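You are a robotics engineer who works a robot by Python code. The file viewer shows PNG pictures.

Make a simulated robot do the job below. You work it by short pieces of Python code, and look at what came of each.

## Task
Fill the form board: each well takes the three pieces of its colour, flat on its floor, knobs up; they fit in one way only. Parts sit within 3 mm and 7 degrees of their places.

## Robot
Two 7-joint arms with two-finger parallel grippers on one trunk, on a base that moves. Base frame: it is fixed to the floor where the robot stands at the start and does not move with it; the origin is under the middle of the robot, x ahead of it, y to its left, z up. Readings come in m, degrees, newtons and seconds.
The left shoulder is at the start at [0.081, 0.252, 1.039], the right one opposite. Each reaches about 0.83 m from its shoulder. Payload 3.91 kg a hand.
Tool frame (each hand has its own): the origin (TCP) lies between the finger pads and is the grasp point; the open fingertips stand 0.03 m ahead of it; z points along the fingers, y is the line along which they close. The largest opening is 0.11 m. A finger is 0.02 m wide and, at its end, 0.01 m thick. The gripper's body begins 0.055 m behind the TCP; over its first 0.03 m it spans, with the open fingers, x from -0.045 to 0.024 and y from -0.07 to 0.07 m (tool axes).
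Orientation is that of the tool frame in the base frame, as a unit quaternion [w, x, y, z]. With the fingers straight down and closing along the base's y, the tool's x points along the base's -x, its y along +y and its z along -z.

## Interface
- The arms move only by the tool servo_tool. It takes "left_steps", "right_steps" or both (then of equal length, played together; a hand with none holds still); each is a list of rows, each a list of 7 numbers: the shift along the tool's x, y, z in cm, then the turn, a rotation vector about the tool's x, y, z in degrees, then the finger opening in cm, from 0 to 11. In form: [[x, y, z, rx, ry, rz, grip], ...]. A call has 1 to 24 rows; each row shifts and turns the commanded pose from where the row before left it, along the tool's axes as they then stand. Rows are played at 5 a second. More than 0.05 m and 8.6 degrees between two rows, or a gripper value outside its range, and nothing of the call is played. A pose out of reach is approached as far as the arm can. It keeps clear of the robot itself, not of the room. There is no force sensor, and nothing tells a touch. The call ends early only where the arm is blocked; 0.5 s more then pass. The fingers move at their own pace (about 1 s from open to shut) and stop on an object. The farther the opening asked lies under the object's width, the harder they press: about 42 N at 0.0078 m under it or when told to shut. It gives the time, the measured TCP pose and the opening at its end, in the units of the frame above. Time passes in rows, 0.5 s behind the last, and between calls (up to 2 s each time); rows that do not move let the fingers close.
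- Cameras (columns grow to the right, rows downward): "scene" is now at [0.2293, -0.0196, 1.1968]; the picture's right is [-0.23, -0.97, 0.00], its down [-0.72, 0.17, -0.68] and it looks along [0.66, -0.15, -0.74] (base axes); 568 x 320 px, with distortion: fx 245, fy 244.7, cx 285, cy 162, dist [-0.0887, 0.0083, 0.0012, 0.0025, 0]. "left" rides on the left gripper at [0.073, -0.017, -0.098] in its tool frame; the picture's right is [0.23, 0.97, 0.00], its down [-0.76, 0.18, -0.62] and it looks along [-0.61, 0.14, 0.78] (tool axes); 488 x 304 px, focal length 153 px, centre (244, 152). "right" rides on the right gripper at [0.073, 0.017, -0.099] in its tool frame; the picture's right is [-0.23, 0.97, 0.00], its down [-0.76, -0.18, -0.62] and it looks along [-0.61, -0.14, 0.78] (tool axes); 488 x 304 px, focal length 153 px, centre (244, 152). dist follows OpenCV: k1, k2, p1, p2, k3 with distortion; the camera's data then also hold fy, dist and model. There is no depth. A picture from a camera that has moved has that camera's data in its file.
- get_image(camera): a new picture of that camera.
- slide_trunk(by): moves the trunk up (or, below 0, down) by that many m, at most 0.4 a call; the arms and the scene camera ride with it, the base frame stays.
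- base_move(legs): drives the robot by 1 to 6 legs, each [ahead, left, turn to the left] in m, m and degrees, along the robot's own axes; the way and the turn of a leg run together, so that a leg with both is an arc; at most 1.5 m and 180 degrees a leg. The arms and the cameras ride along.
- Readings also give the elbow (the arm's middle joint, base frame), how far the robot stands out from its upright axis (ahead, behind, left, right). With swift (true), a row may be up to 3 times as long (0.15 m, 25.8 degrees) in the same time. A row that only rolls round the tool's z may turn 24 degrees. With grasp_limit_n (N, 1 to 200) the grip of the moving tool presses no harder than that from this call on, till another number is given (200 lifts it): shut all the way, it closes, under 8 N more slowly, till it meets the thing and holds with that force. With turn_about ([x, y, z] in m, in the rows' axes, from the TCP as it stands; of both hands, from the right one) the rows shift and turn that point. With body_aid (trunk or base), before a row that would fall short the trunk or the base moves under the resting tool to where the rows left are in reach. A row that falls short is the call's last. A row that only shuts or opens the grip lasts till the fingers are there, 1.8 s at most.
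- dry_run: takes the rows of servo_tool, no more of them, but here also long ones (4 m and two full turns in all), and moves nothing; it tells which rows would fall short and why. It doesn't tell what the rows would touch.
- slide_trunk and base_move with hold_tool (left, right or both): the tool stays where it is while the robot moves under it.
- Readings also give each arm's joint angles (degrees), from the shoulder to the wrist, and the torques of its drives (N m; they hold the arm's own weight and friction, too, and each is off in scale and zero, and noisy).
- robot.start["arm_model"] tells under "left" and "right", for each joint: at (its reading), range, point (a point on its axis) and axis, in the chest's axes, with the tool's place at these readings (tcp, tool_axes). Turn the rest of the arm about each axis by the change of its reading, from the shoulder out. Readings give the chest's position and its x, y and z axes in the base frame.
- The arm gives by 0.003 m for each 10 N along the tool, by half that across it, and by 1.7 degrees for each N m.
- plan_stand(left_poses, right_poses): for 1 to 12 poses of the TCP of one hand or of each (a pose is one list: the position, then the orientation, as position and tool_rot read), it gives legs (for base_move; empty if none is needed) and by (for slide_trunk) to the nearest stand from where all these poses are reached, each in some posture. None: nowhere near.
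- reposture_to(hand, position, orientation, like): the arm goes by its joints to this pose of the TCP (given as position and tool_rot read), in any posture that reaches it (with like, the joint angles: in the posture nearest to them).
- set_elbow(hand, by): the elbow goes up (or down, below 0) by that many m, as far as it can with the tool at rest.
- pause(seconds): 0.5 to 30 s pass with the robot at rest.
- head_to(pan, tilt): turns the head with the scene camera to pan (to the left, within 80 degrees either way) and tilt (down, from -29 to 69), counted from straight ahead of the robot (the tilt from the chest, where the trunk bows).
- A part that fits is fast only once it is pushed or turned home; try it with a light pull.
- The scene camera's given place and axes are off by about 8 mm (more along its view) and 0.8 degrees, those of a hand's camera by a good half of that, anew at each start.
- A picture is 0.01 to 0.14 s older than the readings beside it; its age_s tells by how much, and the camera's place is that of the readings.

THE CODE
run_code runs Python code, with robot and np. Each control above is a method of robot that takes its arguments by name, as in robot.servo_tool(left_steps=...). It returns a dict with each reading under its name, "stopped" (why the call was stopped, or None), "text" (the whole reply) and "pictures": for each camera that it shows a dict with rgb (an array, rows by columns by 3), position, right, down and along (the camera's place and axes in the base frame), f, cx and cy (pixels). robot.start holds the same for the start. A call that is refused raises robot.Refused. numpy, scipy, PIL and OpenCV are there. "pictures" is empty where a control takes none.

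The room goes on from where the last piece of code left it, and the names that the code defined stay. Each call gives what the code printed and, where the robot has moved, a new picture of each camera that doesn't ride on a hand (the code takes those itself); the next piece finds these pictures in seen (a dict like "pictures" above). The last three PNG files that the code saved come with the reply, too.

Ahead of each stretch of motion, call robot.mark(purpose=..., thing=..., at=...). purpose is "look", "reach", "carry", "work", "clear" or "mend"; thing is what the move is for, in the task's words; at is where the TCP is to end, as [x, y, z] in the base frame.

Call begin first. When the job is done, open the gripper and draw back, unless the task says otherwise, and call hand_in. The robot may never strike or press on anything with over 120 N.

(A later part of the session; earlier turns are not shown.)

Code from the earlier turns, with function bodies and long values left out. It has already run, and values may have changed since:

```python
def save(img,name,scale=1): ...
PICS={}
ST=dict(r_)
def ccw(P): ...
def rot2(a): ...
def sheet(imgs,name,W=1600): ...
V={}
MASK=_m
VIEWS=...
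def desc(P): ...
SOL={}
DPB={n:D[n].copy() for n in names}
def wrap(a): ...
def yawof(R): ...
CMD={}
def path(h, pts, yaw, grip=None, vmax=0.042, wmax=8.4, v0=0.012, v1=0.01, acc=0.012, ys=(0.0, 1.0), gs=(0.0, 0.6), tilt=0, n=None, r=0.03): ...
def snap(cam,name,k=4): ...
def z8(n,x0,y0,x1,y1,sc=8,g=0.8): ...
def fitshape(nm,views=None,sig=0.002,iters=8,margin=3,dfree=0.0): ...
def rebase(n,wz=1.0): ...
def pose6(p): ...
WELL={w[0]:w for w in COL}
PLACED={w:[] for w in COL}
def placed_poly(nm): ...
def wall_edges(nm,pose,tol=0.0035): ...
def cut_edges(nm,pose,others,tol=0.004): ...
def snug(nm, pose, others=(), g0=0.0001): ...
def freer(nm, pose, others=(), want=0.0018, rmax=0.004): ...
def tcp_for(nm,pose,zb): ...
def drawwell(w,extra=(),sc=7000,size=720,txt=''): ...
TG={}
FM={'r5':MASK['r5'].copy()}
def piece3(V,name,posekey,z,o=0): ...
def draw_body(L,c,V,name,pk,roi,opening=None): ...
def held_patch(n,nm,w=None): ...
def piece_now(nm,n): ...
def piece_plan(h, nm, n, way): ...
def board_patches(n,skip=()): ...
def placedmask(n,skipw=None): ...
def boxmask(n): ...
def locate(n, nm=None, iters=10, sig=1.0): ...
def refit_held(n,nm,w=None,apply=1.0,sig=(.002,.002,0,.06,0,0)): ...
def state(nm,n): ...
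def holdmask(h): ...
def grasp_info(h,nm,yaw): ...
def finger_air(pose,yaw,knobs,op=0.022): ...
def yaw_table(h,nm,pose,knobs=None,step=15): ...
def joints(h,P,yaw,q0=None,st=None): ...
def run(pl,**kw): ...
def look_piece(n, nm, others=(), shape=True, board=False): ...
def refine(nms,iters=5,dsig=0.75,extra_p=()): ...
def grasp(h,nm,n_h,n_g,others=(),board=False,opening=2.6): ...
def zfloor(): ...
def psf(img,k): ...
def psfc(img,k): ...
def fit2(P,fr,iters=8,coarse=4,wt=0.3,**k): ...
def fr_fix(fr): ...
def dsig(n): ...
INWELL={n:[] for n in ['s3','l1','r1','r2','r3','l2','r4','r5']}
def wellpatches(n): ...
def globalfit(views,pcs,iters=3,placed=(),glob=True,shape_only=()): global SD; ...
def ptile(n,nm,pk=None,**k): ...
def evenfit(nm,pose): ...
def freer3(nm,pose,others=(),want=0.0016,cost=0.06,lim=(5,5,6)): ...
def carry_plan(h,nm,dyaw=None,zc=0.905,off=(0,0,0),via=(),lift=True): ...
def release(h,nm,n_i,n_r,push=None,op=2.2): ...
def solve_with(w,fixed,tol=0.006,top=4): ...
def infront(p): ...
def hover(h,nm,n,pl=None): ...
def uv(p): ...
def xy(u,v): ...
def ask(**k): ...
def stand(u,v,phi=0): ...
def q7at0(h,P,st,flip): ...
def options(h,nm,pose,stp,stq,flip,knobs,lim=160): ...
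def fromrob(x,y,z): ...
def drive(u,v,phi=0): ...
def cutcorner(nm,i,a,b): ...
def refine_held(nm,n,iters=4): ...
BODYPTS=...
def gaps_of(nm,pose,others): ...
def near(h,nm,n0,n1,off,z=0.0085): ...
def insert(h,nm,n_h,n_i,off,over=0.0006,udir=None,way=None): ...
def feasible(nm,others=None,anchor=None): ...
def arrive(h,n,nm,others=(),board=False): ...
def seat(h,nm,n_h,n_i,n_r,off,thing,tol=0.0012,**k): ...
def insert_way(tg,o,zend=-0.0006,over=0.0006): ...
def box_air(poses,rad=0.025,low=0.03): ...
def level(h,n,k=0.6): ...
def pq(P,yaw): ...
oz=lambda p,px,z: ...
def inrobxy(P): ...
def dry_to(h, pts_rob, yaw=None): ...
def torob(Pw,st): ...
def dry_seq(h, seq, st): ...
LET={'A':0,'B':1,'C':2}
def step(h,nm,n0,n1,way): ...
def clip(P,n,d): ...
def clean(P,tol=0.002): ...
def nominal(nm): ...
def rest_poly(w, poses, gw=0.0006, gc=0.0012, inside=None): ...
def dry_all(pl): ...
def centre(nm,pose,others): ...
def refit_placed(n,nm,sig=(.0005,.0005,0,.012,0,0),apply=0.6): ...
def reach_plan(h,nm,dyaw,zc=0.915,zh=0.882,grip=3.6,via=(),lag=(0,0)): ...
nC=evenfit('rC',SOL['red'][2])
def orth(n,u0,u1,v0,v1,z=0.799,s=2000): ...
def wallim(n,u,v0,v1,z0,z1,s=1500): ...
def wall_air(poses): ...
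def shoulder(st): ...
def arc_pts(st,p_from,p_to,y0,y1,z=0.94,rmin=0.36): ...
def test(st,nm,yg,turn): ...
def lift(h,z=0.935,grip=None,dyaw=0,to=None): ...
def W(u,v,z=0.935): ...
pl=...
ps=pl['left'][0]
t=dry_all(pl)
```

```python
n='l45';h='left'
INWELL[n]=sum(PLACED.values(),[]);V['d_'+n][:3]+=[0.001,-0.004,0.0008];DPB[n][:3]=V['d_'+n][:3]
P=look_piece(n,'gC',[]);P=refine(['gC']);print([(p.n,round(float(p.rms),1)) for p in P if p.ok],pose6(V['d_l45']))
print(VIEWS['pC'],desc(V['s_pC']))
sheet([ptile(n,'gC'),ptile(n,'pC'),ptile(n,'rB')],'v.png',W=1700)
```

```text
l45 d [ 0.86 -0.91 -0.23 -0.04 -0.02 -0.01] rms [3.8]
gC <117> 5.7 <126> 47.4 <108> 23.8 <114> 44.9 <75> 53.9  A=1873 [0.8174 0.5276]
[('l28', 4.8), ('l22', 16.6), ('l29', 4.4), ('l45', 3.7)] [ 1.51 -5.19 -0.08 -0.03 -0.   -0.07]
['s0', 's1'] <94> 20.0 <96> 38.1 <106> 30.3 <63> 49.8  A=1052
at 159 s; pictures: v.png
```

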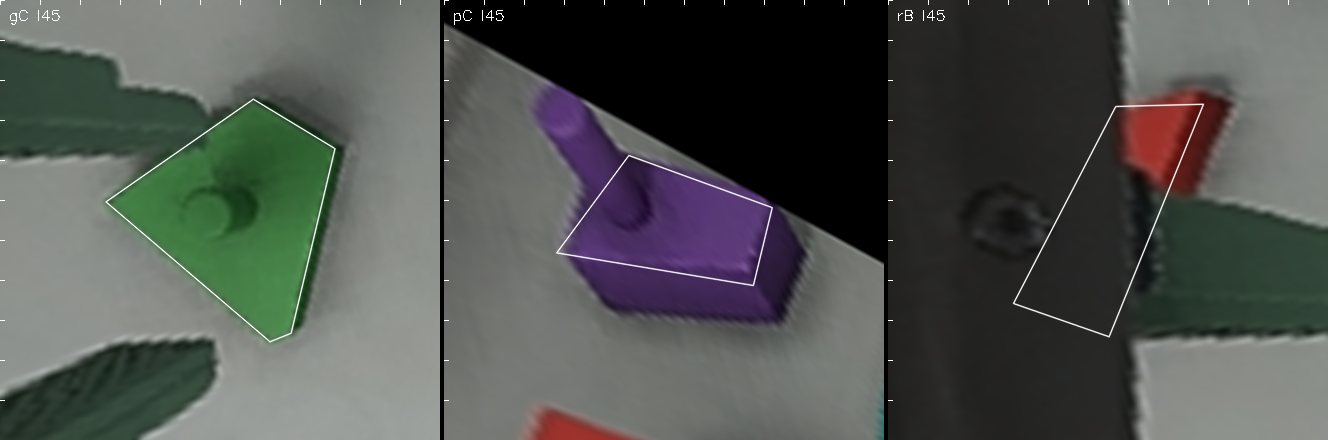

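```python
VIEWS['gC']=['l28','l29','l45']
P=refine(['gC']);print([(p.n,round(float(p.rms),1)) for p in P if p.ok],pose6(V['d_l45']))
VIEWS['pC']=['l45'];V['p_pC'][:2]+=[0.003,-0.002];PP=fitshape('pC',sig=0.004,margin=4);PP=fitshape('pC');print('pC',desc(V['s_pC']),V['p_pC'][:2],uv(V['p_pC']),PP[0].rms)
a=PP[0].view(5)
im=grasp('left','gC','l45','l46',others=['pC'])
refine_held('gC','l46')
sheet([a,im,z8('l46',180,60,320,170,5)],'v.png',W=1700);save(PICS['l46']['rgb'],'b.png',3)
```

```text
gC <117> 5.7 <126> 47.4 <108> 23.8 <114> 44.9 <75> 53.9  A=1872 [0.8172 0.5276]
[('l28', 4.8), ('l29', 4.4), ('l45', 3.7)] [ 1.32 -5.16 -0.13 -0.03  0.   -0.07]
pC <104> 20.2 <88> 47.8 <85> 29.5 <83> 45.6  A=1149 [1.0901 0.6315] [0.7759 0.9925] 3.750258222889343
rebase left [-2.4  -4.76 -2.2 ] rot [-0.37  0.02  0.46]
left at [0.818  0.5323 0.842 ] err mm [0.8 4.7 0.2] deg [-0.33  0.16 -0.19] w 0.0109 q [ 123.  136.  -91.   89.  -89.   89. -102.]
at grip: tcp-cmd [ 0.41 -0.09  0.42] seen [('piece', 3.6)]
held [  0.     0.    -0.42 -92.25   0.     0.  ] -> [  0.53  -0.19  -0.42 -91.31   0.     0.  ] sd [0.04 0.05 0.   0.11 0.   0.  ] rms 4.0
held [  0.53  -0.19  -0.42 -91.31   0.     0.  ] -> [  0.53  -0.19  -0.42 -91.32   0.     0.  ] sd [0.04 0.05 0.   0.11 0.   0.  ] rms 4.0
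gC <115> 5.6 <128> 47.5 <108> 23.8 <114> 44.9 <75> 54.1  A=1873 [  0.54  -0.26  -0.42 -91.34   0.     0.  ]
at 162 s; pictures: scene, v.png, b.png
```

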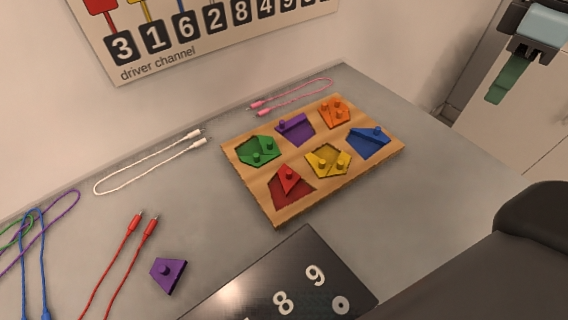

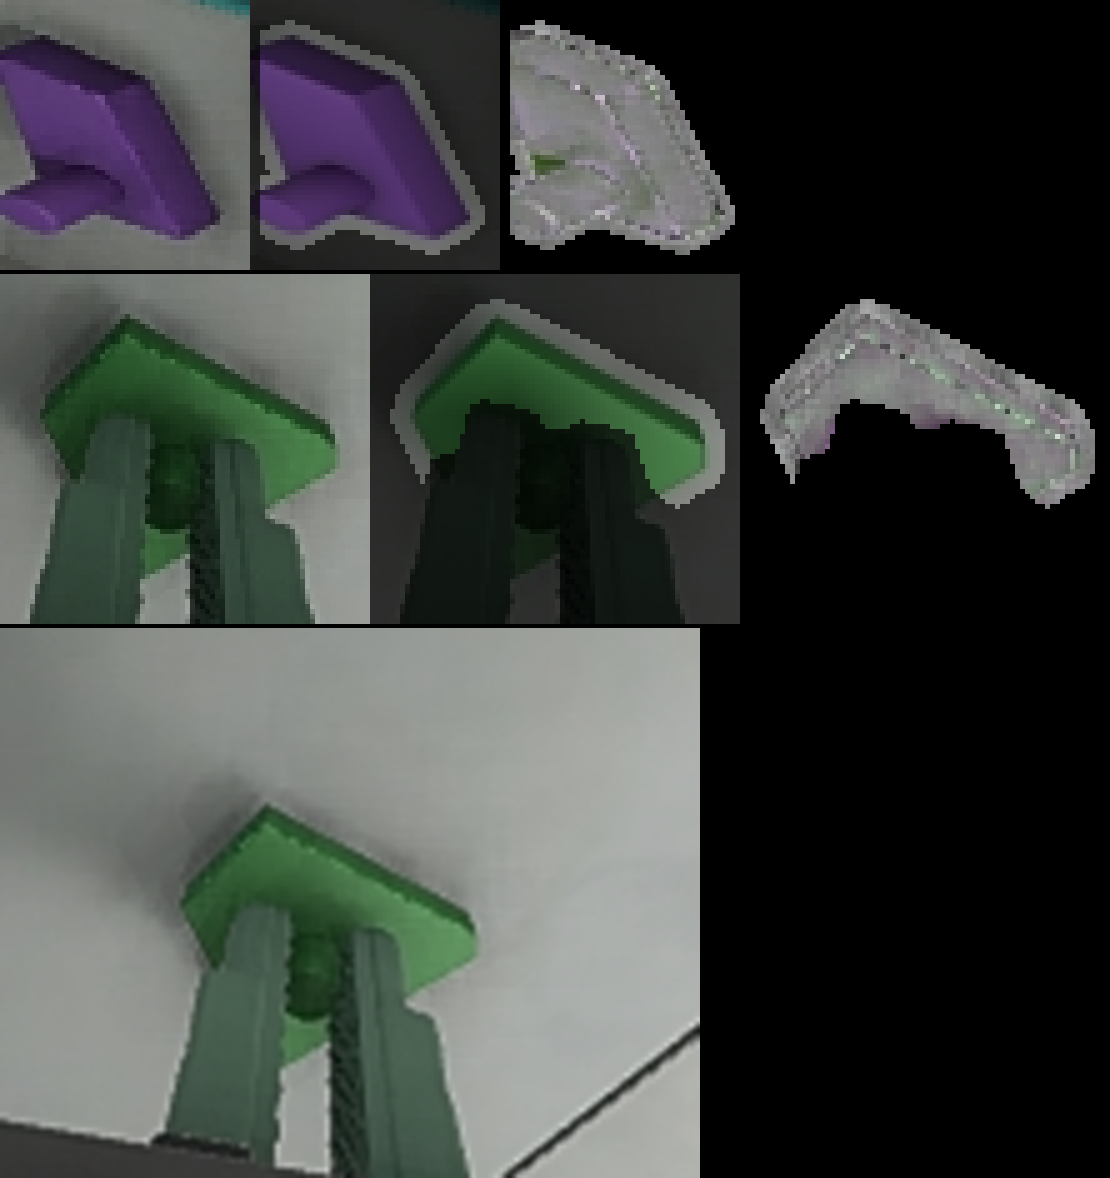

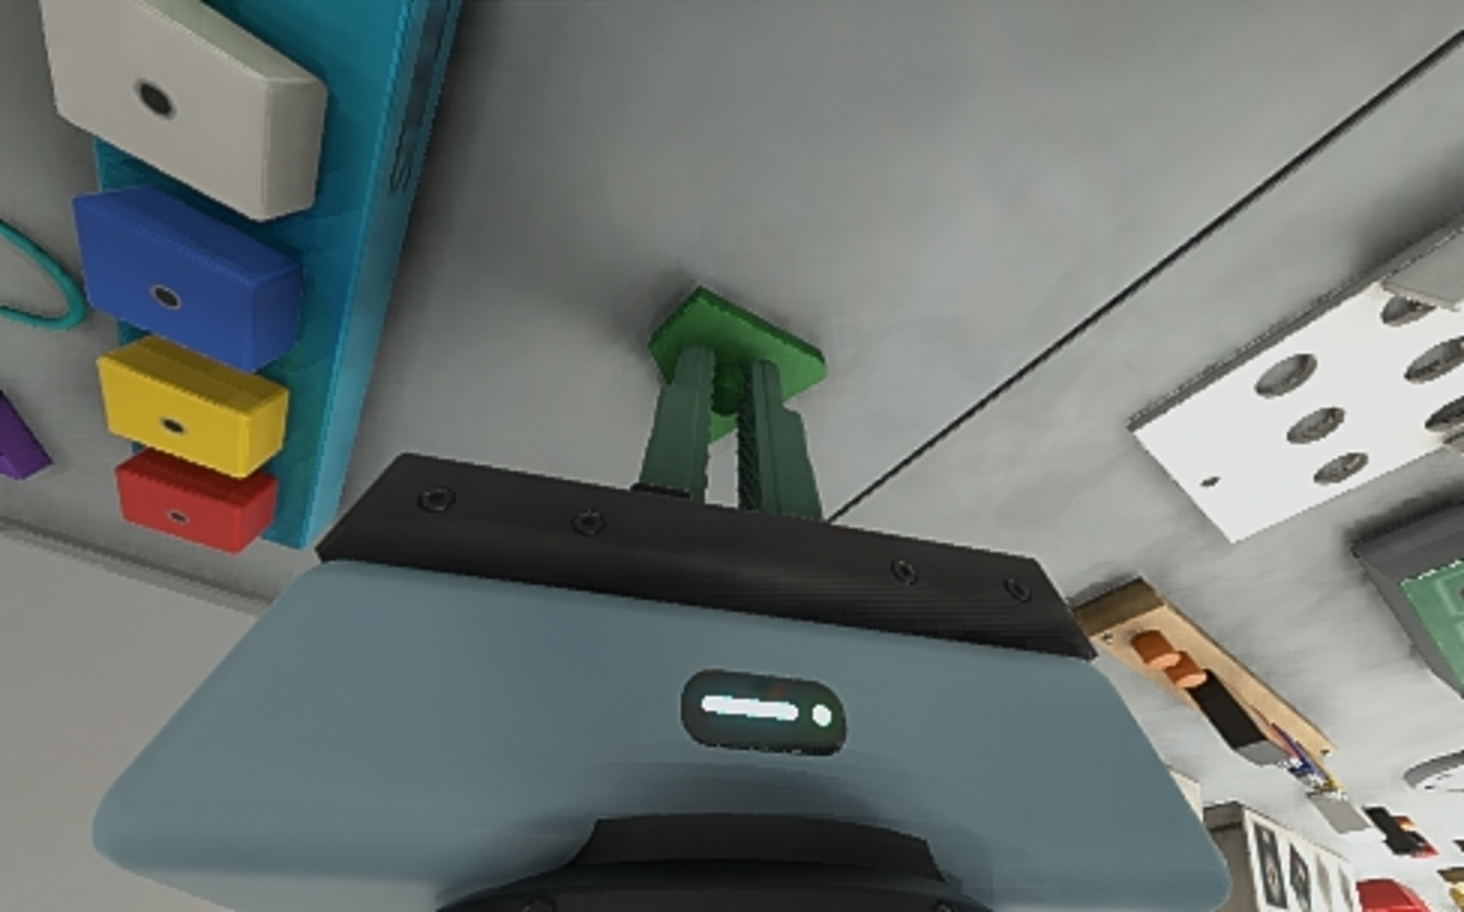

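```python
rs=solve_with('green',{o:V['p_w'+o][[0,1,3]] for o in ('gA','gB')});print([round(r[1]*1e3,2) for r in rs])
TG['gC']=centre('gC',rs[0][0][2],['gA','gB']);nom=evenfit('gC',TG['gC']);print(((TG['gC']-nom)*[1e3,1e3,57.3]).round(2))
sheet([drawwell('green',[('gC',TG['gC'],(255,0,0))])],'v.png')
rebase('l46',wz=0.7);level('left','l46')
LAG=np.array([0.0,-0.003,0])
pl={'left':carry_plan('left','gC',off=LAG,zc=0.935,via=[W(0.76,0.56,0.94),W(0.84,0.28,0.935)])}
ps=pl['left'][0];print(len(ps),wall_air(ps),box_air(ps,rad=0.04,low=0.043),yawof(ps[-1][1]),finger_air(TG['gC'],yawof(ps[-1][1]),[V['p_w'+o][:2] for o in sum(PLACED.values(),[])]));print(dry_all(pl))
```

```text
[-0.3, -0.3, -0.3, -0.3]
gC entry offset [0.05 0.02] -0.1 air along the way [1.34, 1.32, 1.3, 1.29]
gaps [1.34 1.35 1.4  1.43 1.46 1.46 1.69 1.69]
gC g=1.21 [(6, 1.02, 1.4), (47, 1.26, 1.16), (24, 1.02, 1.39)]
[-0.07 -0.02 -0.33]
rebase left [ 0.41 -0.09  0.42] rot [-0.31  0.07 -0.21]
30 (0.041, 0.21) 0.105 -178.86360580758688 0.013866319922662079
every row is in reach
at 162 s; pictures: scene, v.png
```

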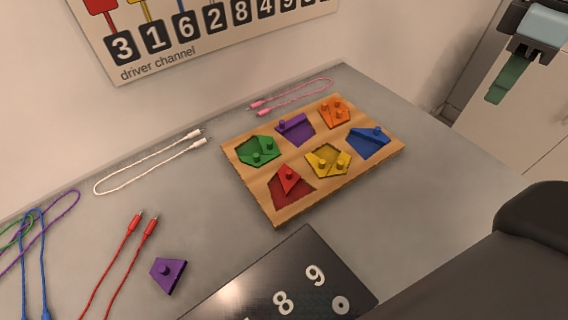

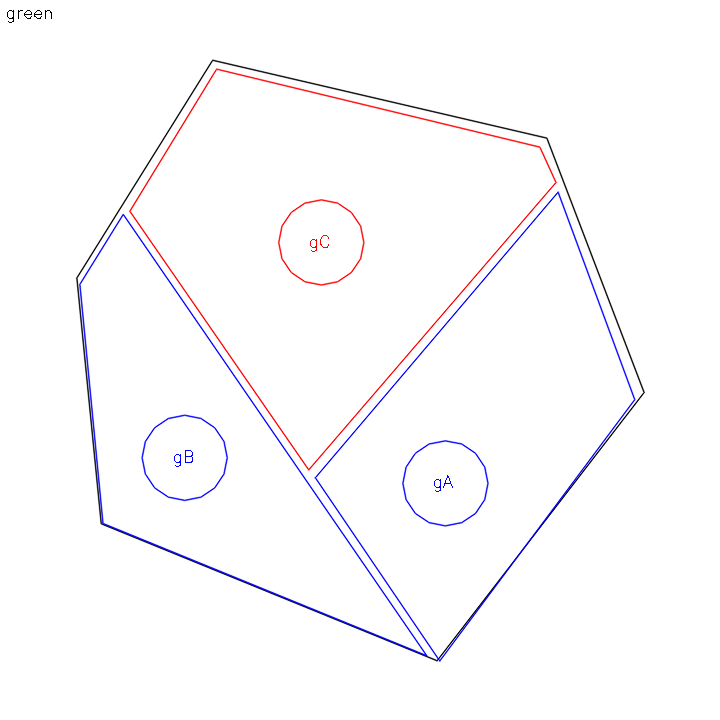

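```python
HOV=0.030
pl={'left':carry_plan('left','gC',off=LAG,zc=0.93,via=[W(0.76,0.56,0.94),W(0.84,0.28,0.935)])}
print(len(pl['left'][0]),dry_all(pl))
robot.mark(purpose="carry",thing="green piece",at=[float(TG['gC'][0]),float(TG['gC'][1]),0.853])
P=hover('left','gC','l47',pl)
```

```text
29 every row is in reach
24 rows
left at [ 0.7875 -0.3329  0.9317] err mm [-2.   4.5  0.2] deg [0.01 0.02 0.22] w 0.0109 q [128.  14. -82.  92. -85.  99. 104.]
5 rows
left at [ 0.7479 -0.4545  0.8843] err mm [-1.3  4.1  0.1] deg [-0.12  0.11 -0.22] w 0.0109 q [126.  -9. -86.  61. -90.  94. 105.]
l47 d [-0.16  1.61 -0.73  0.08 -0.15 -0.06] sd [0.17 0.2  0.23 0.05 0.06 0.03] rms ['g6.9', 'p4.9', 'o7.6', 'r4.0', 'b5.9']
held [  0.54  -0.26  -0.42 -91.34   0.     0.  ] -> [  0.12  -0.5   -0.42 -91.64   0.     0.  ] sd [0.04 0.06 0.   0.16 0.   0.  ] rms 5.5
gC from target mm [-0.7   0.62] deg -0.3 above floor 29.09 tilt [0.03 0.  ] gaps [0.42 0.54 1.29 1.37 1.48] tcp-cmd [-0.67  3.62 -0.91]
at 169 s; pictures: scene, v.png, b.png
```

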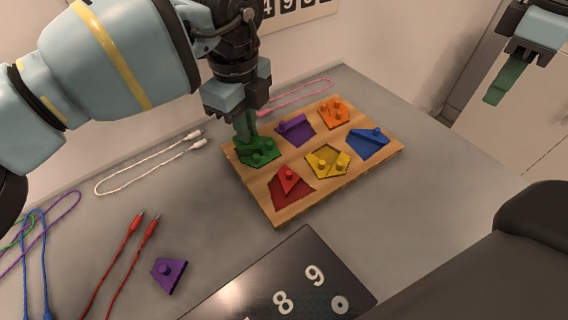

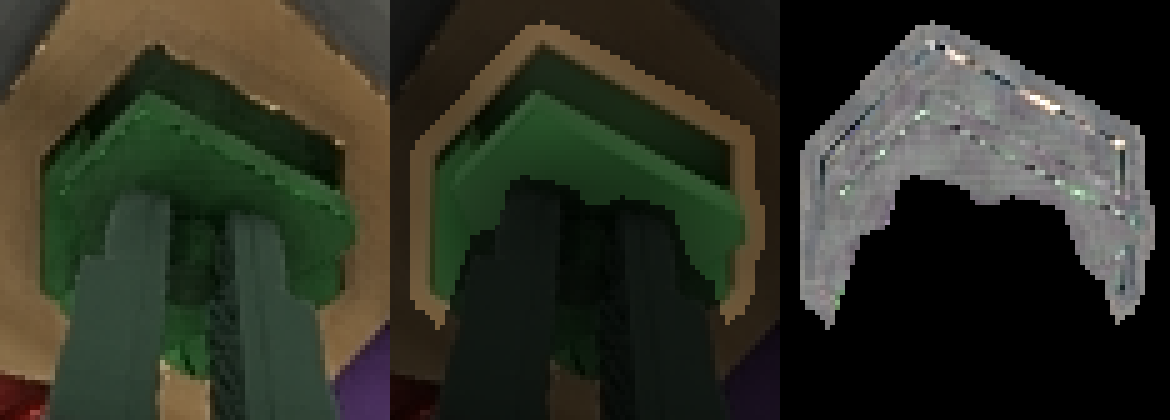

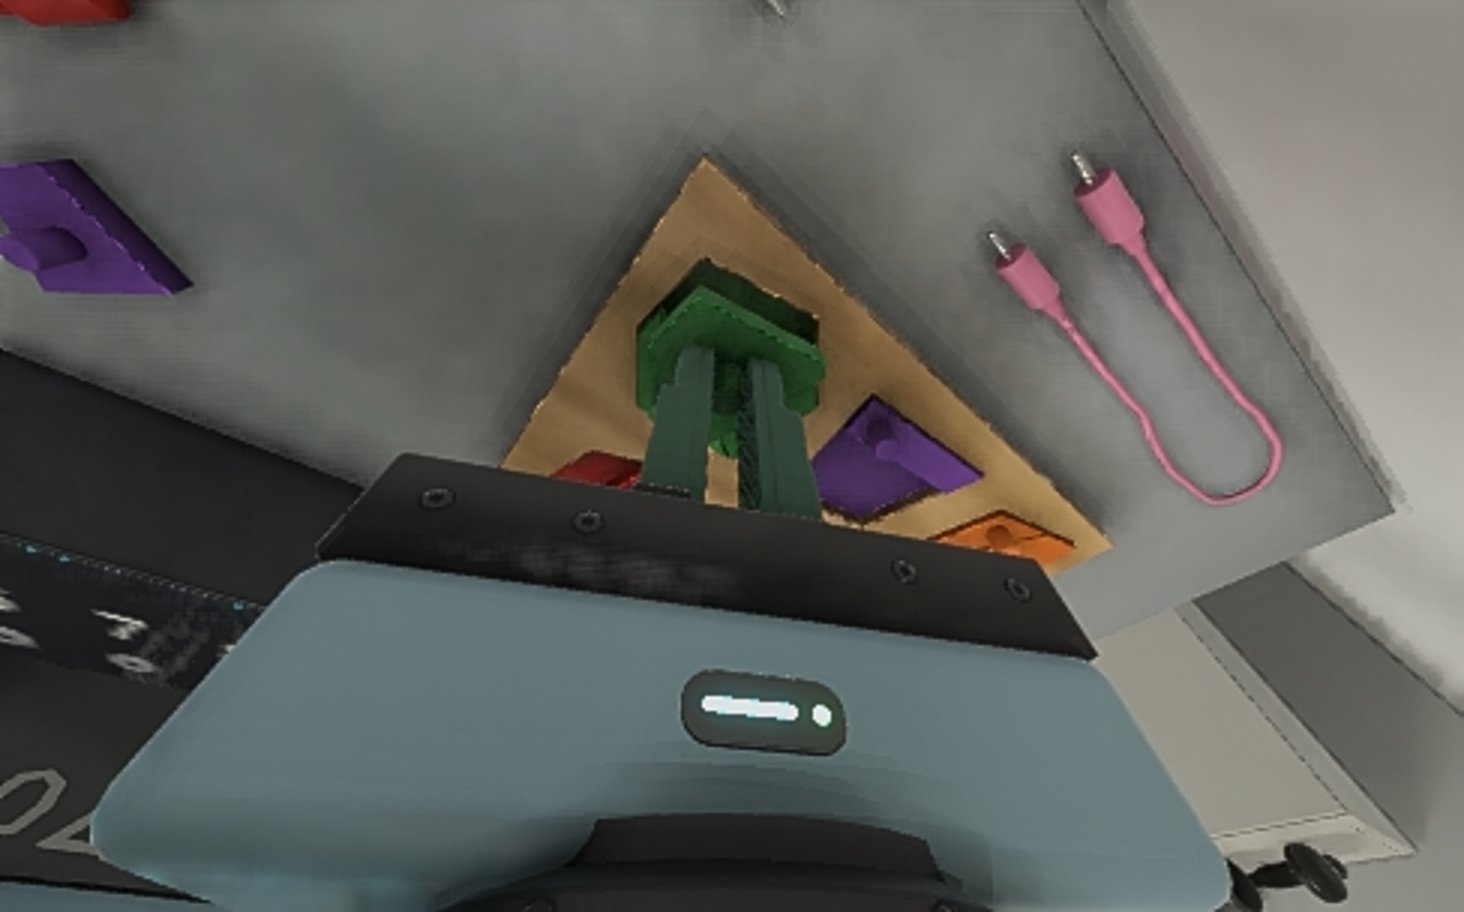

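```python
V['p_hgC'][:2]+=np.array([-0.00015,-0.0001])
t=TG['gC'];step('left','gC','l47','l48',[(t,0.021),(t,0.015),(t,0.012)])
```

```text
left at [ 0.748  -0.4548  0.8672] err mm [-1.7  4.5  0.1] deg [-0.    0.23 -0.18] w 0.0109 q [124.  -9. -87.  62. -91.  93. 106.]
l48 d [-0.46  0.63  0.22  0.01 -0.06  0.02] sd [0.15 0.18 0.22 0.06 0.05 0.03] rms ['g4.2', 'p5.0', 'o6.3', 'b5.9']
held [  0.39  -0.36  -0.42 -91.34   0.     0.  ] -> [  0.16  -0.55  -0.42 -91.64   0.     0.  ] sd [0.05 0.08 0.   0.18 0.   0.  ] rms 4.3
gC from target mm [-0.44  0.62] deg 0.2 above floor 12.14 tilt [0.16 0.01] gaps [0.52 0.79 1.12 1.43 1.71] tcp-cmd [-1.02  4.24 -0.77]
at 170 s; pictures: scene, v.png
```

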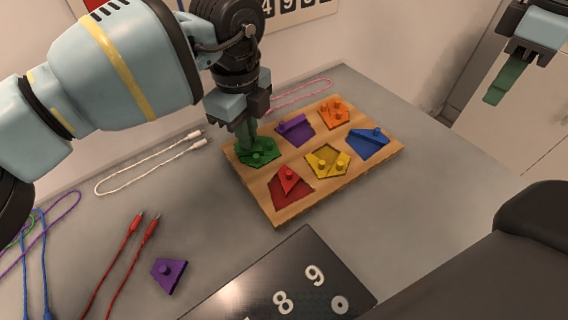

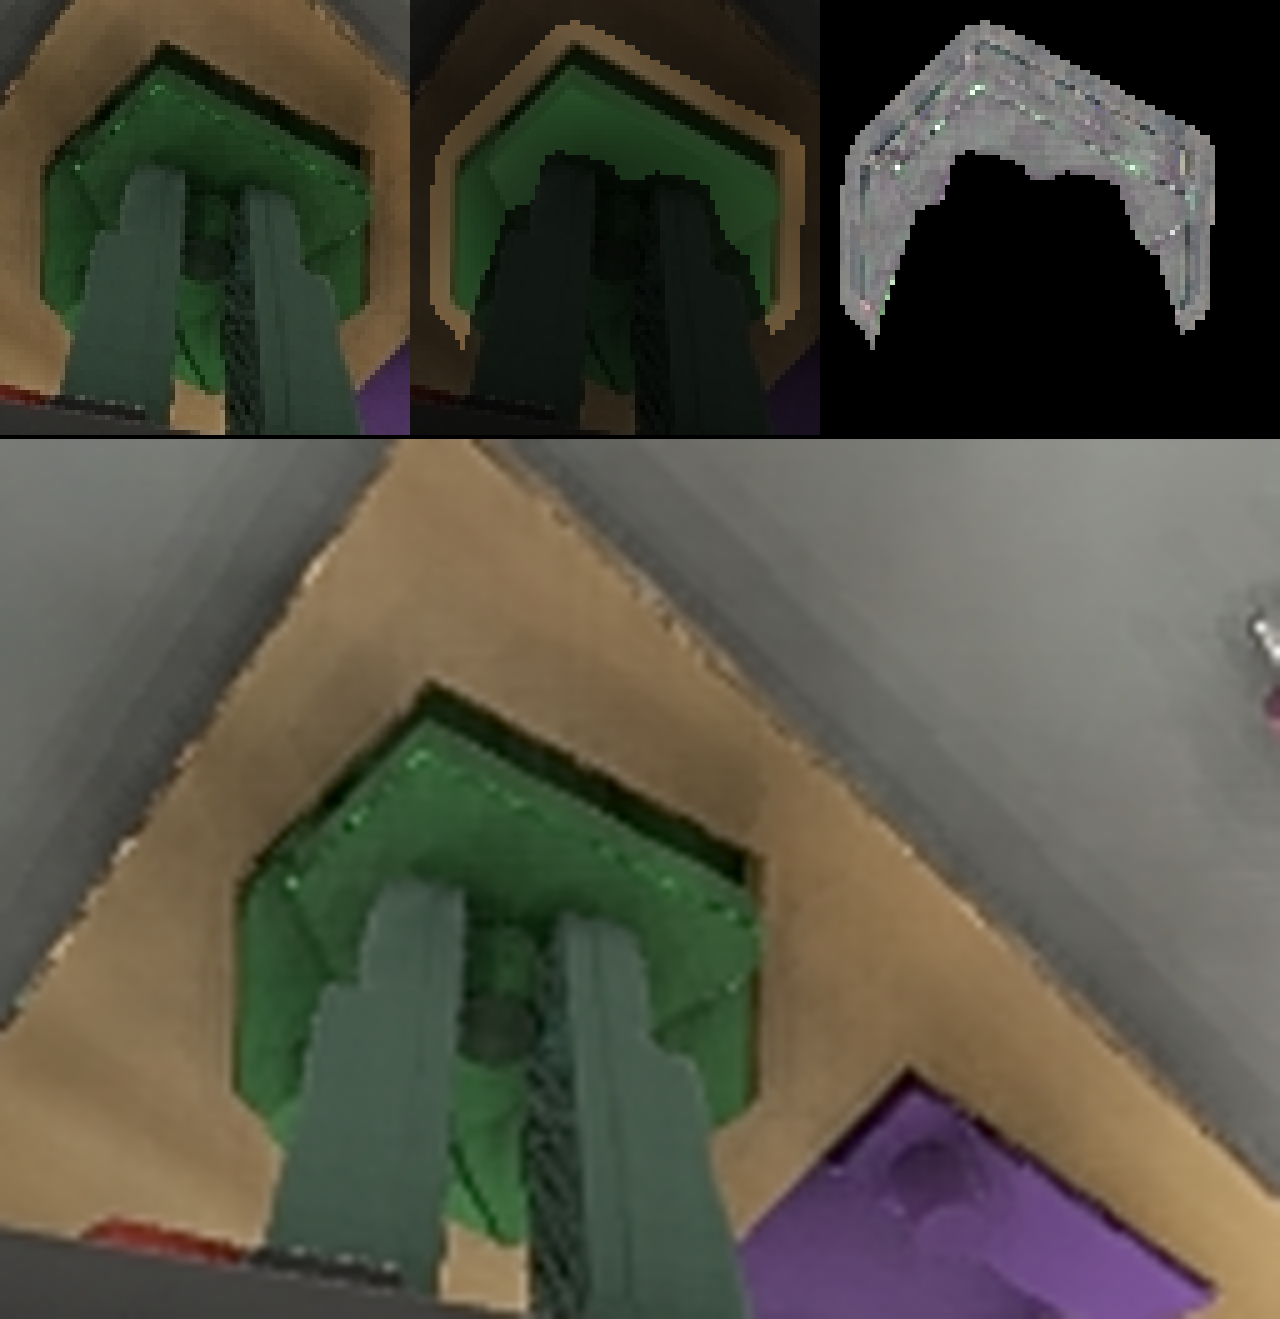

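```python
def drop_in(nm,n0,n1,k=0.6,zend=-0.0005):
    p,z,_=piece_now(nm,n0);d=TG[nm]-p;d[2]=np.radians(wrap(np.degrees(d[2])));t=p+k*d
    way=[(t,zz) for zz in (0.0112,0.0095,0.007,0.004,0.0015,zend) if zz<z-0.0002 or zz<0.01]
    return insert('left',nm,n0,n1,np.zeros(3),way=way)
p,z=drop_in('gC','l48','l49')
```

```text
left at [ 0.7494 -0.4548  0.8561] err mm [-0.6  4.9  1.6] deg [-0.    0.23 -0.06] w 0.0109 q [123.  -9. -88.  62. -92.  92. 106.]
l49 d [-0.12 -0.11  0.53 -0.06 -0.1  -0.03] sd [0.16 0.19 0.22 0.06 0.06 0.03] rms ['g4.0', 'p5.1', 'o6.5', 'b5.7']
held [  0.39  -0.36  -0.42 -91.34   0.     0.  ] -> [ -0.02  -0.33  -0.42 -91.37   0.     0.  ] sd [0.07 0.12 0.   0.16 0.   0.  ] rms 4.6
gC from target mm [-0.09  0.06] deg 0.15 above floor -0.08 tilt [0.12 0.02] gaps [1.19 1.42 1.42 1.43 1.48] tcp-cmd [-0.97  4.06 -0.35]
at 171 s; pictures: scene, v.png
```

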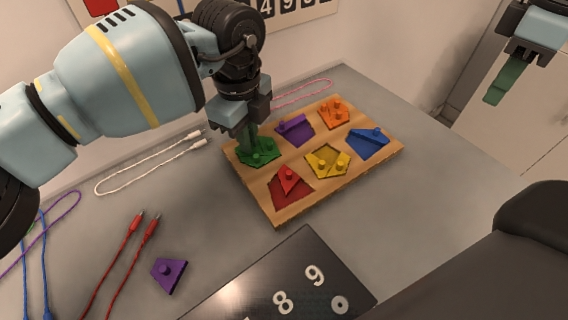

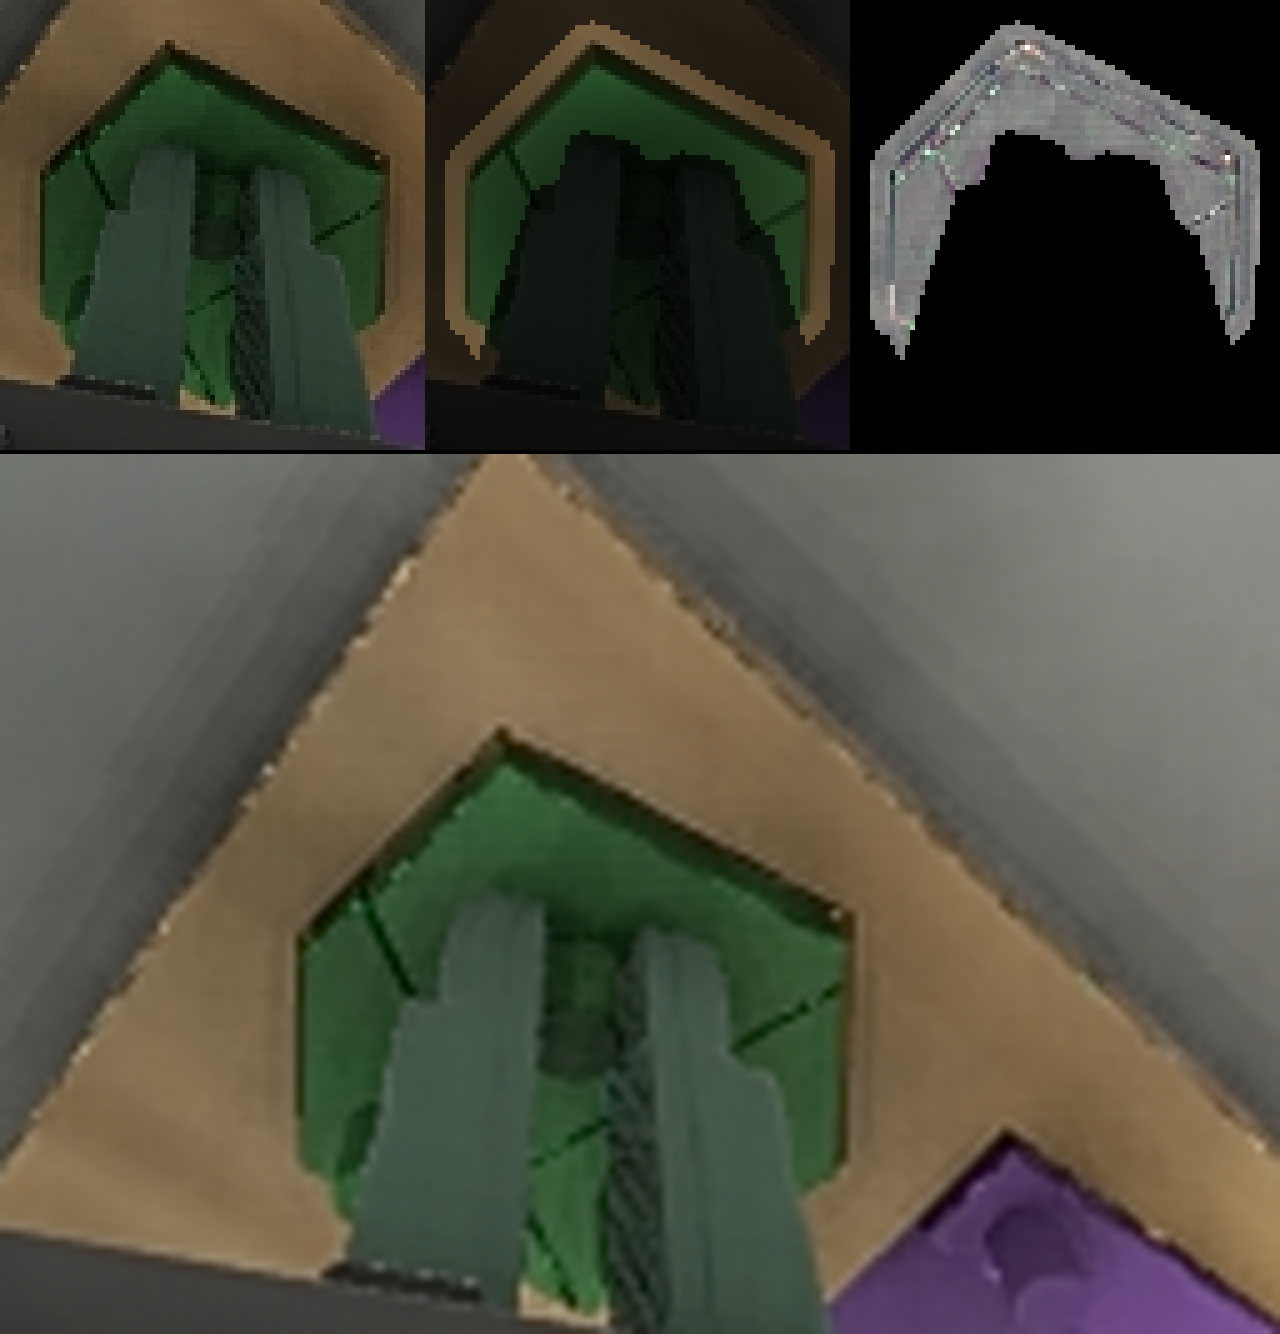

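```python
robot.mark(purpose="clear",thing="green piece",at=[float(TG['gC'][0]),float(TG['gC'][1]),0.91])
release('left','gC','l49','l50')
nA=nominal('rA')
R_=rest_poly('red',{'rA':nA},gw=0.0007,gc=0.0005,inside=SOL['red'][1][:2]+[0,0.004]);print(desc(R_.ravel()),'rough',desc(V['s_rB']))
def adopt(nm,R_,pose):
    # take the polygon R_ (well frame) as the piece's outline, laid as the rough one is
    V['s_'+nm]=((ccw(R_)-pose[:2])@rot2(pose[2])).ravel()
oldB=V['s_rB'].copy();adopt('rB',R_,SOL['red'][1])
sheet([ptile(n,'rB') for n in ('s0','s1','l45','l28')],'a.png',W=1800)
yaw_table('left','rB',SOL['red'][1])
```

```text
left at [ 0.7494 -0.4548  0.856 ] err mm [-0.6  4.9  1.5] deg [-0.    0.23 -0.06] w 0.022 q [123.  -9. -88.  62. -92.  92. 106.]
l50 d [-0.17 -0.02  0.29  0.01 -0.11 -0.04] sd [0.12 0.15 0.2  0.05 0.05 0.02] rms ['g5.3', 'p5.4', 'o6.3', 'b5.8']
let go: moved [ 0.19  0.06  0.   -0.07  0.    0.  ] from target [0.1  0.12] 0.09 gaps [1.27 1.28 1.37 1.42 1.45 1.55] tcp moved [0.02 0.06 0.15]
rA g=0.80 [(42, 0.8, 0.8), (23, 0.8, 0.8)]
<76> 22.5 <102> 63.9 <53> 25.3 <129> 53.3  A=1226 rough <93> 62.7 <66> 21.9 <119> 55.5 <82> 25.3  A=1326
rB turn -18.8 now -178.7
-180:0.81/16  -165:0.79/15  -150:0.59/17  -135:0.58/17  -120:0.54/15  -105:0.52/16  -90:0.54/21  -75:0.87/26  -60:6.07/28  -45:5.97/28  -30:5.11/24  -15:31.74/19  0:13.75/16  15:0.91/15  30:0.77/17  45:0.83/17  60:1.09/15  75:1.10/16  90:0.94/21  105:0.77/26  120:0.77/28  135:0.79/28  150:0.87/24  165:0.86/19
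at 172 s; pictures: scene, v.png, a.png
```

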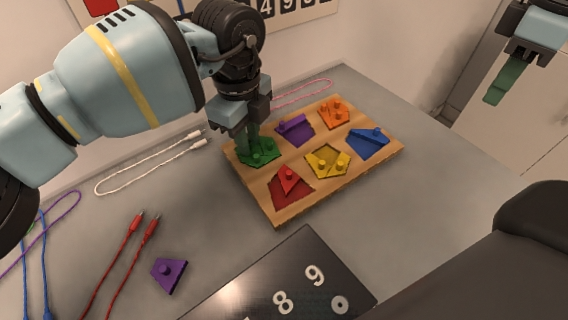

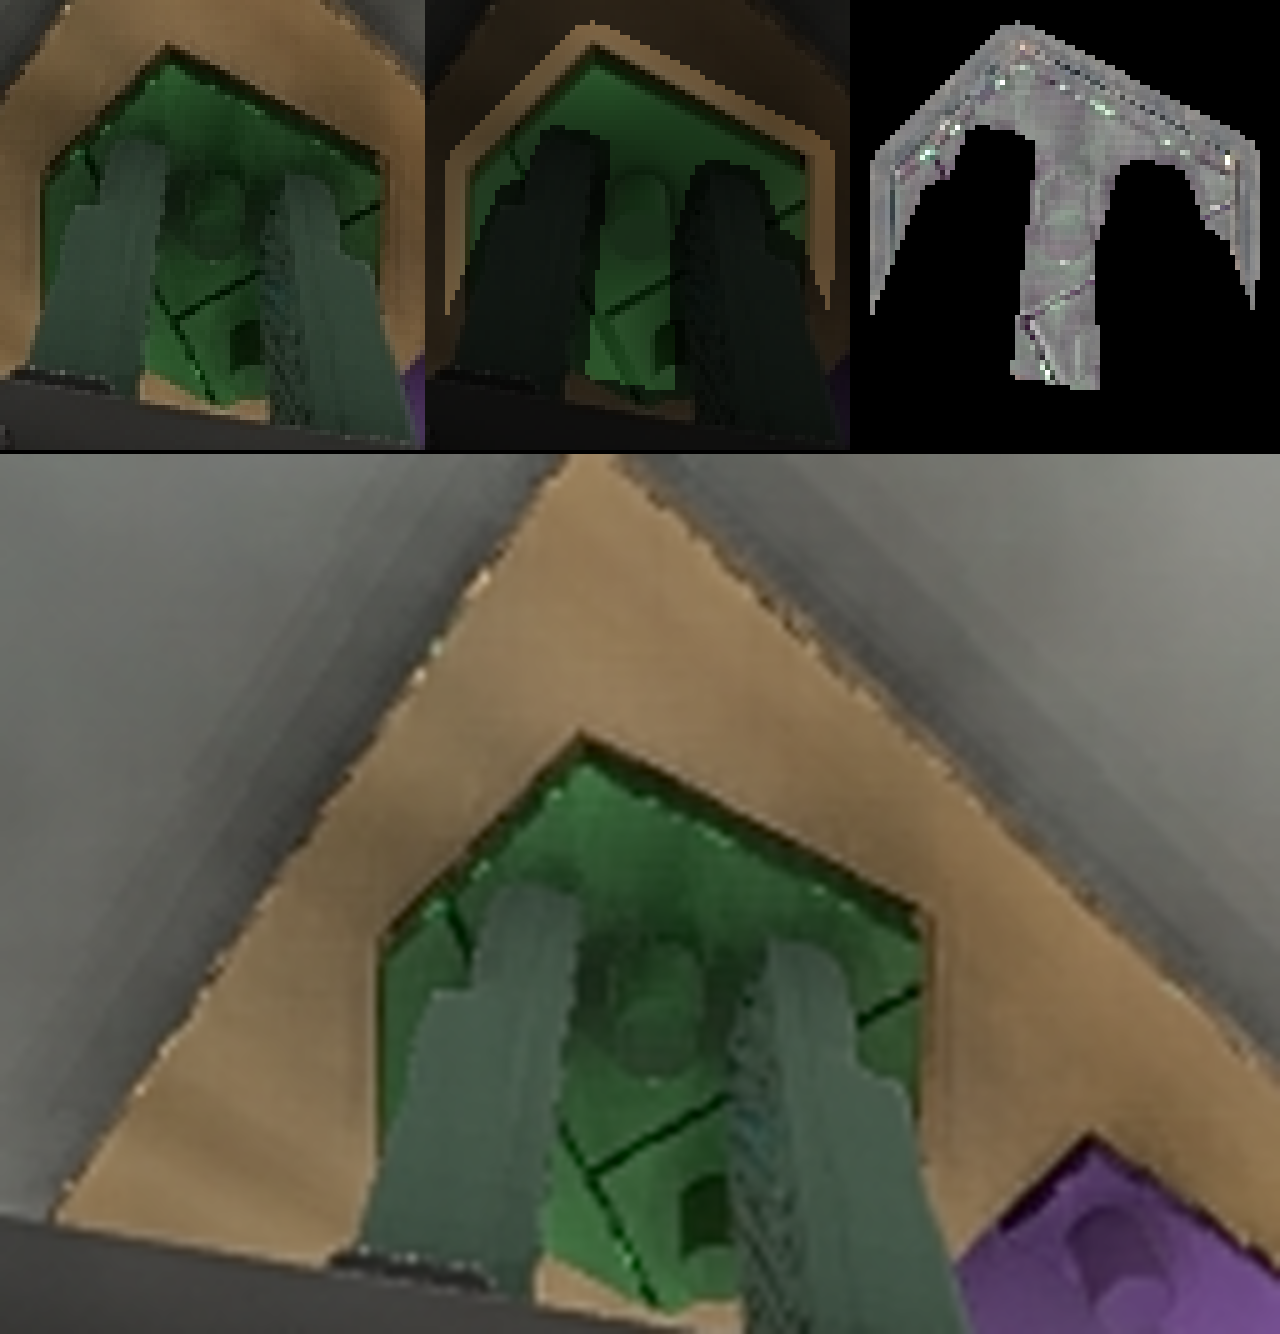

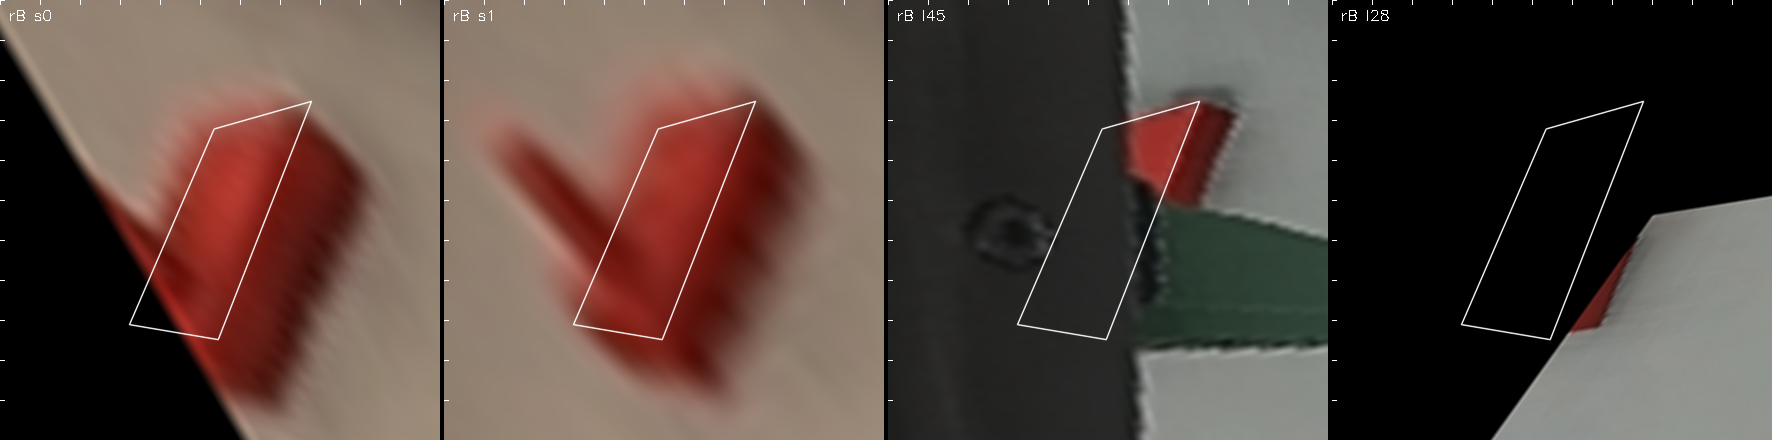

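```python
rebase('l50',wz=0.7);level('left','l50')
pl={'left':reach_plan('left','rB',dyaw=wrap(214-yawof(CMD['left'][1])),zc=0.925,via=[W(0.83,0.28),W(0.76,0.58)],lag=(0.0,0.004))}
ps=pl['left'][0];print(len(ps),wall_air(ps),box_air(ps))
t=dry_all(pl);print(t)
if t.startswith('every'):
    robot.mark(purpose="reach",thing="red piece",at=[float(V['p_rB'][0]),float(V['p_rB'][1]),0.842])
    run(pl)
    snap('left','l51');save(PICS['l51']['rgb'],'b.png',3);sheet([ptile('l51','rB'),ptile('l51','pC')],'v.png')
```

```text
rebase left [-0.95  4.12 -0.2 ] rot [ 0.05  0.1  -0.04]
31 (0.042, 0.053) 0.103
every row is in reach
24 rows
left at [0.8886 0.4219 0.9305] err mm [ 0.7  0.8 -0.2] deg [-0.17  0.18 -0.27] w 0.0359 q [113. 127. -73.  99. -82.  98.  35.]
7 rows
left at [0.8438 0.6397 0.8811] err mm [-0.1  0.6 -0.9] deg [ 0.08  0.14 -0.28] w 0.0359 q [115. 120. -84.  48. -85.  91.  -4.]
at 179 s; pictures: scene, b.png, v.png
```

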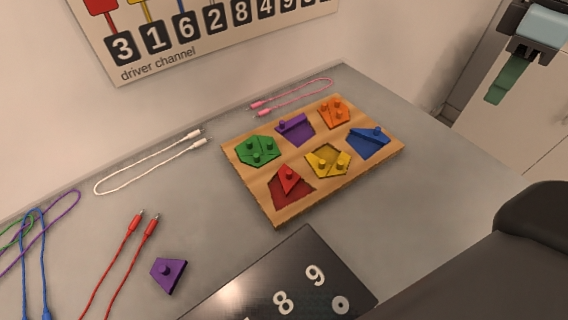

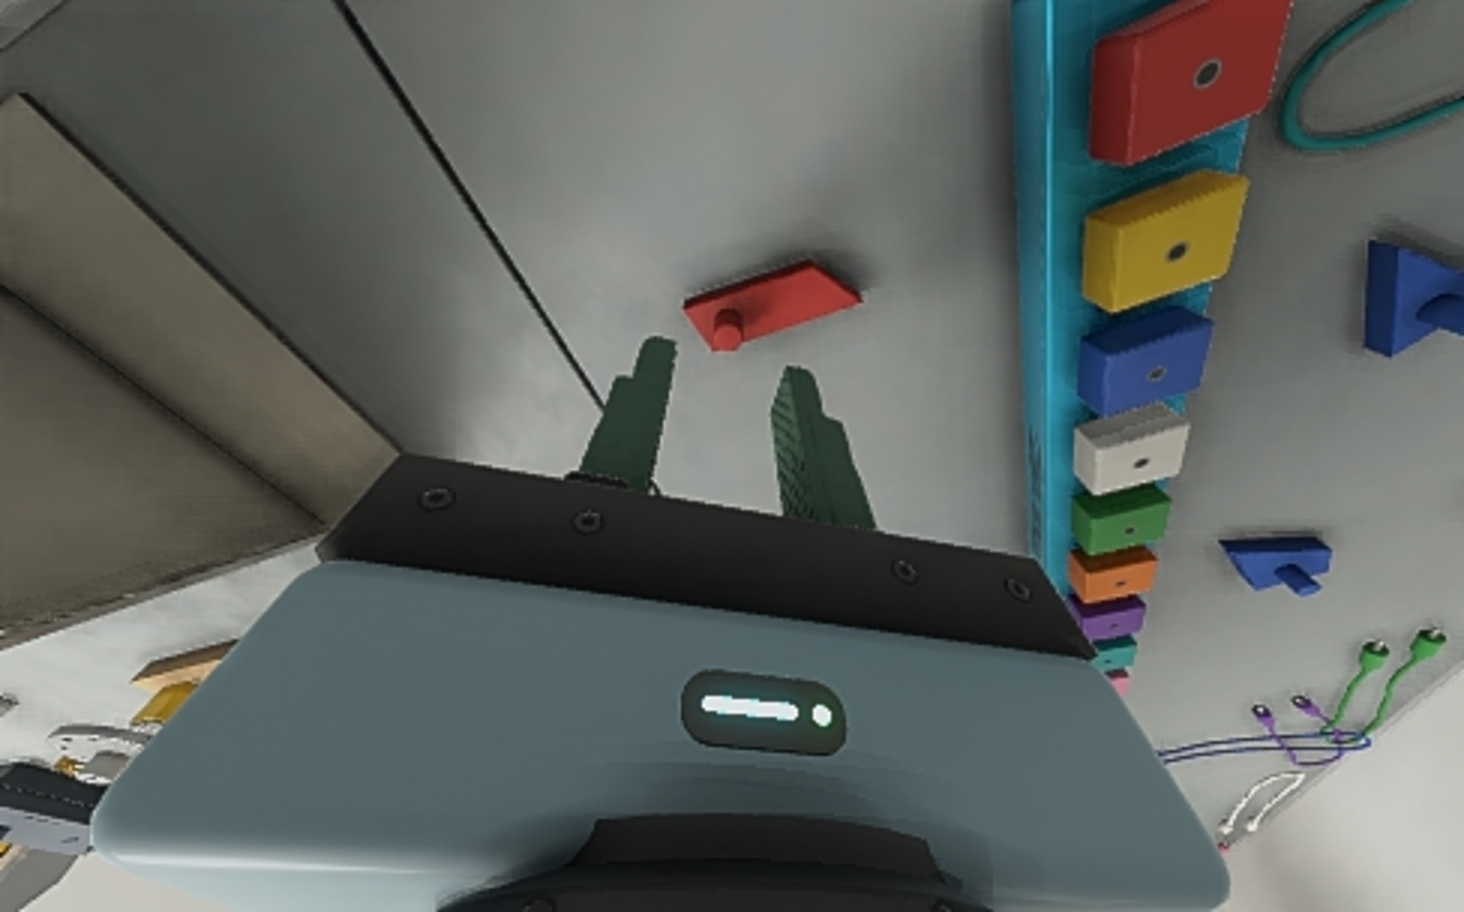

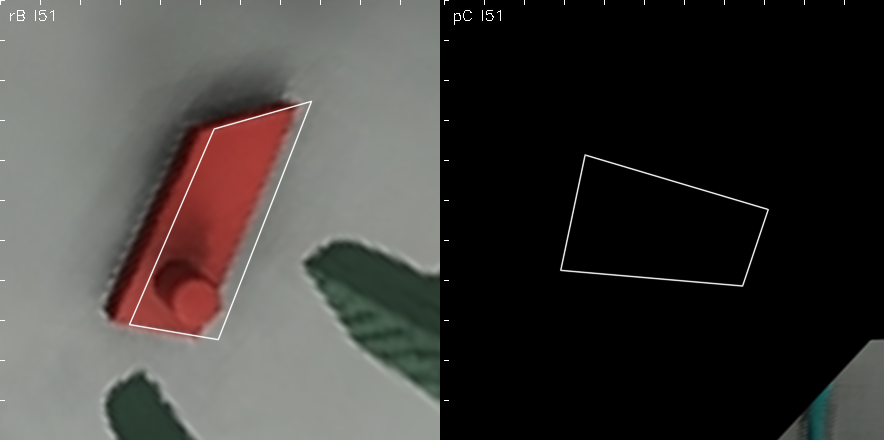

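```python
n='l51';h='left'
INWELL[n]=sum(PLACED.values(),[]);V['d_'+n][:3]+=[0.0,-0.003,0.0005];DPB[n][:3]=V['d_'+n][:3]
MASK[n]=MASK[n]|boxmask(n);FM[n]=MASK[n].copy()
VIEWS['rB']=['l51'];PP=fitshape('rB',sig=0.003,margin=4);PP=fitshape('rB');print('rB',desc(V['s_rB']),V['p_rB'][:2],PP[0].rms)
print('bB views',VIEWS['bB'],'bC',VIEWS['bC'],desc(V['s_bC']),desc(V['s_bB']))
sheet([ptile(n,'rB'),ptile('l45','rB'),ptile(n,'bB'),ptile(n,'bC')]+[ptile(k,'bC') for k in VIEWS['bC']],'v.png',W=1800)
```

```text
rB <76> 22.4 <102> 63.7 <52> 25.5 <130> 52.7  A=1217 [0.8459 0.6389] 4.69334252565106
bB views ['l1', 'l2', 'l4', 's1', 'l22', 'l34'] bC ['s1', 'l2'] <70> 33.9 <87> 5.6 <167> 50.9 <36> 57.8  A=957 <104> 36.9 <89> 26.3 <121> 59.1 <45> 57.9  A=1698
at 179 s; pictures: v.png
```

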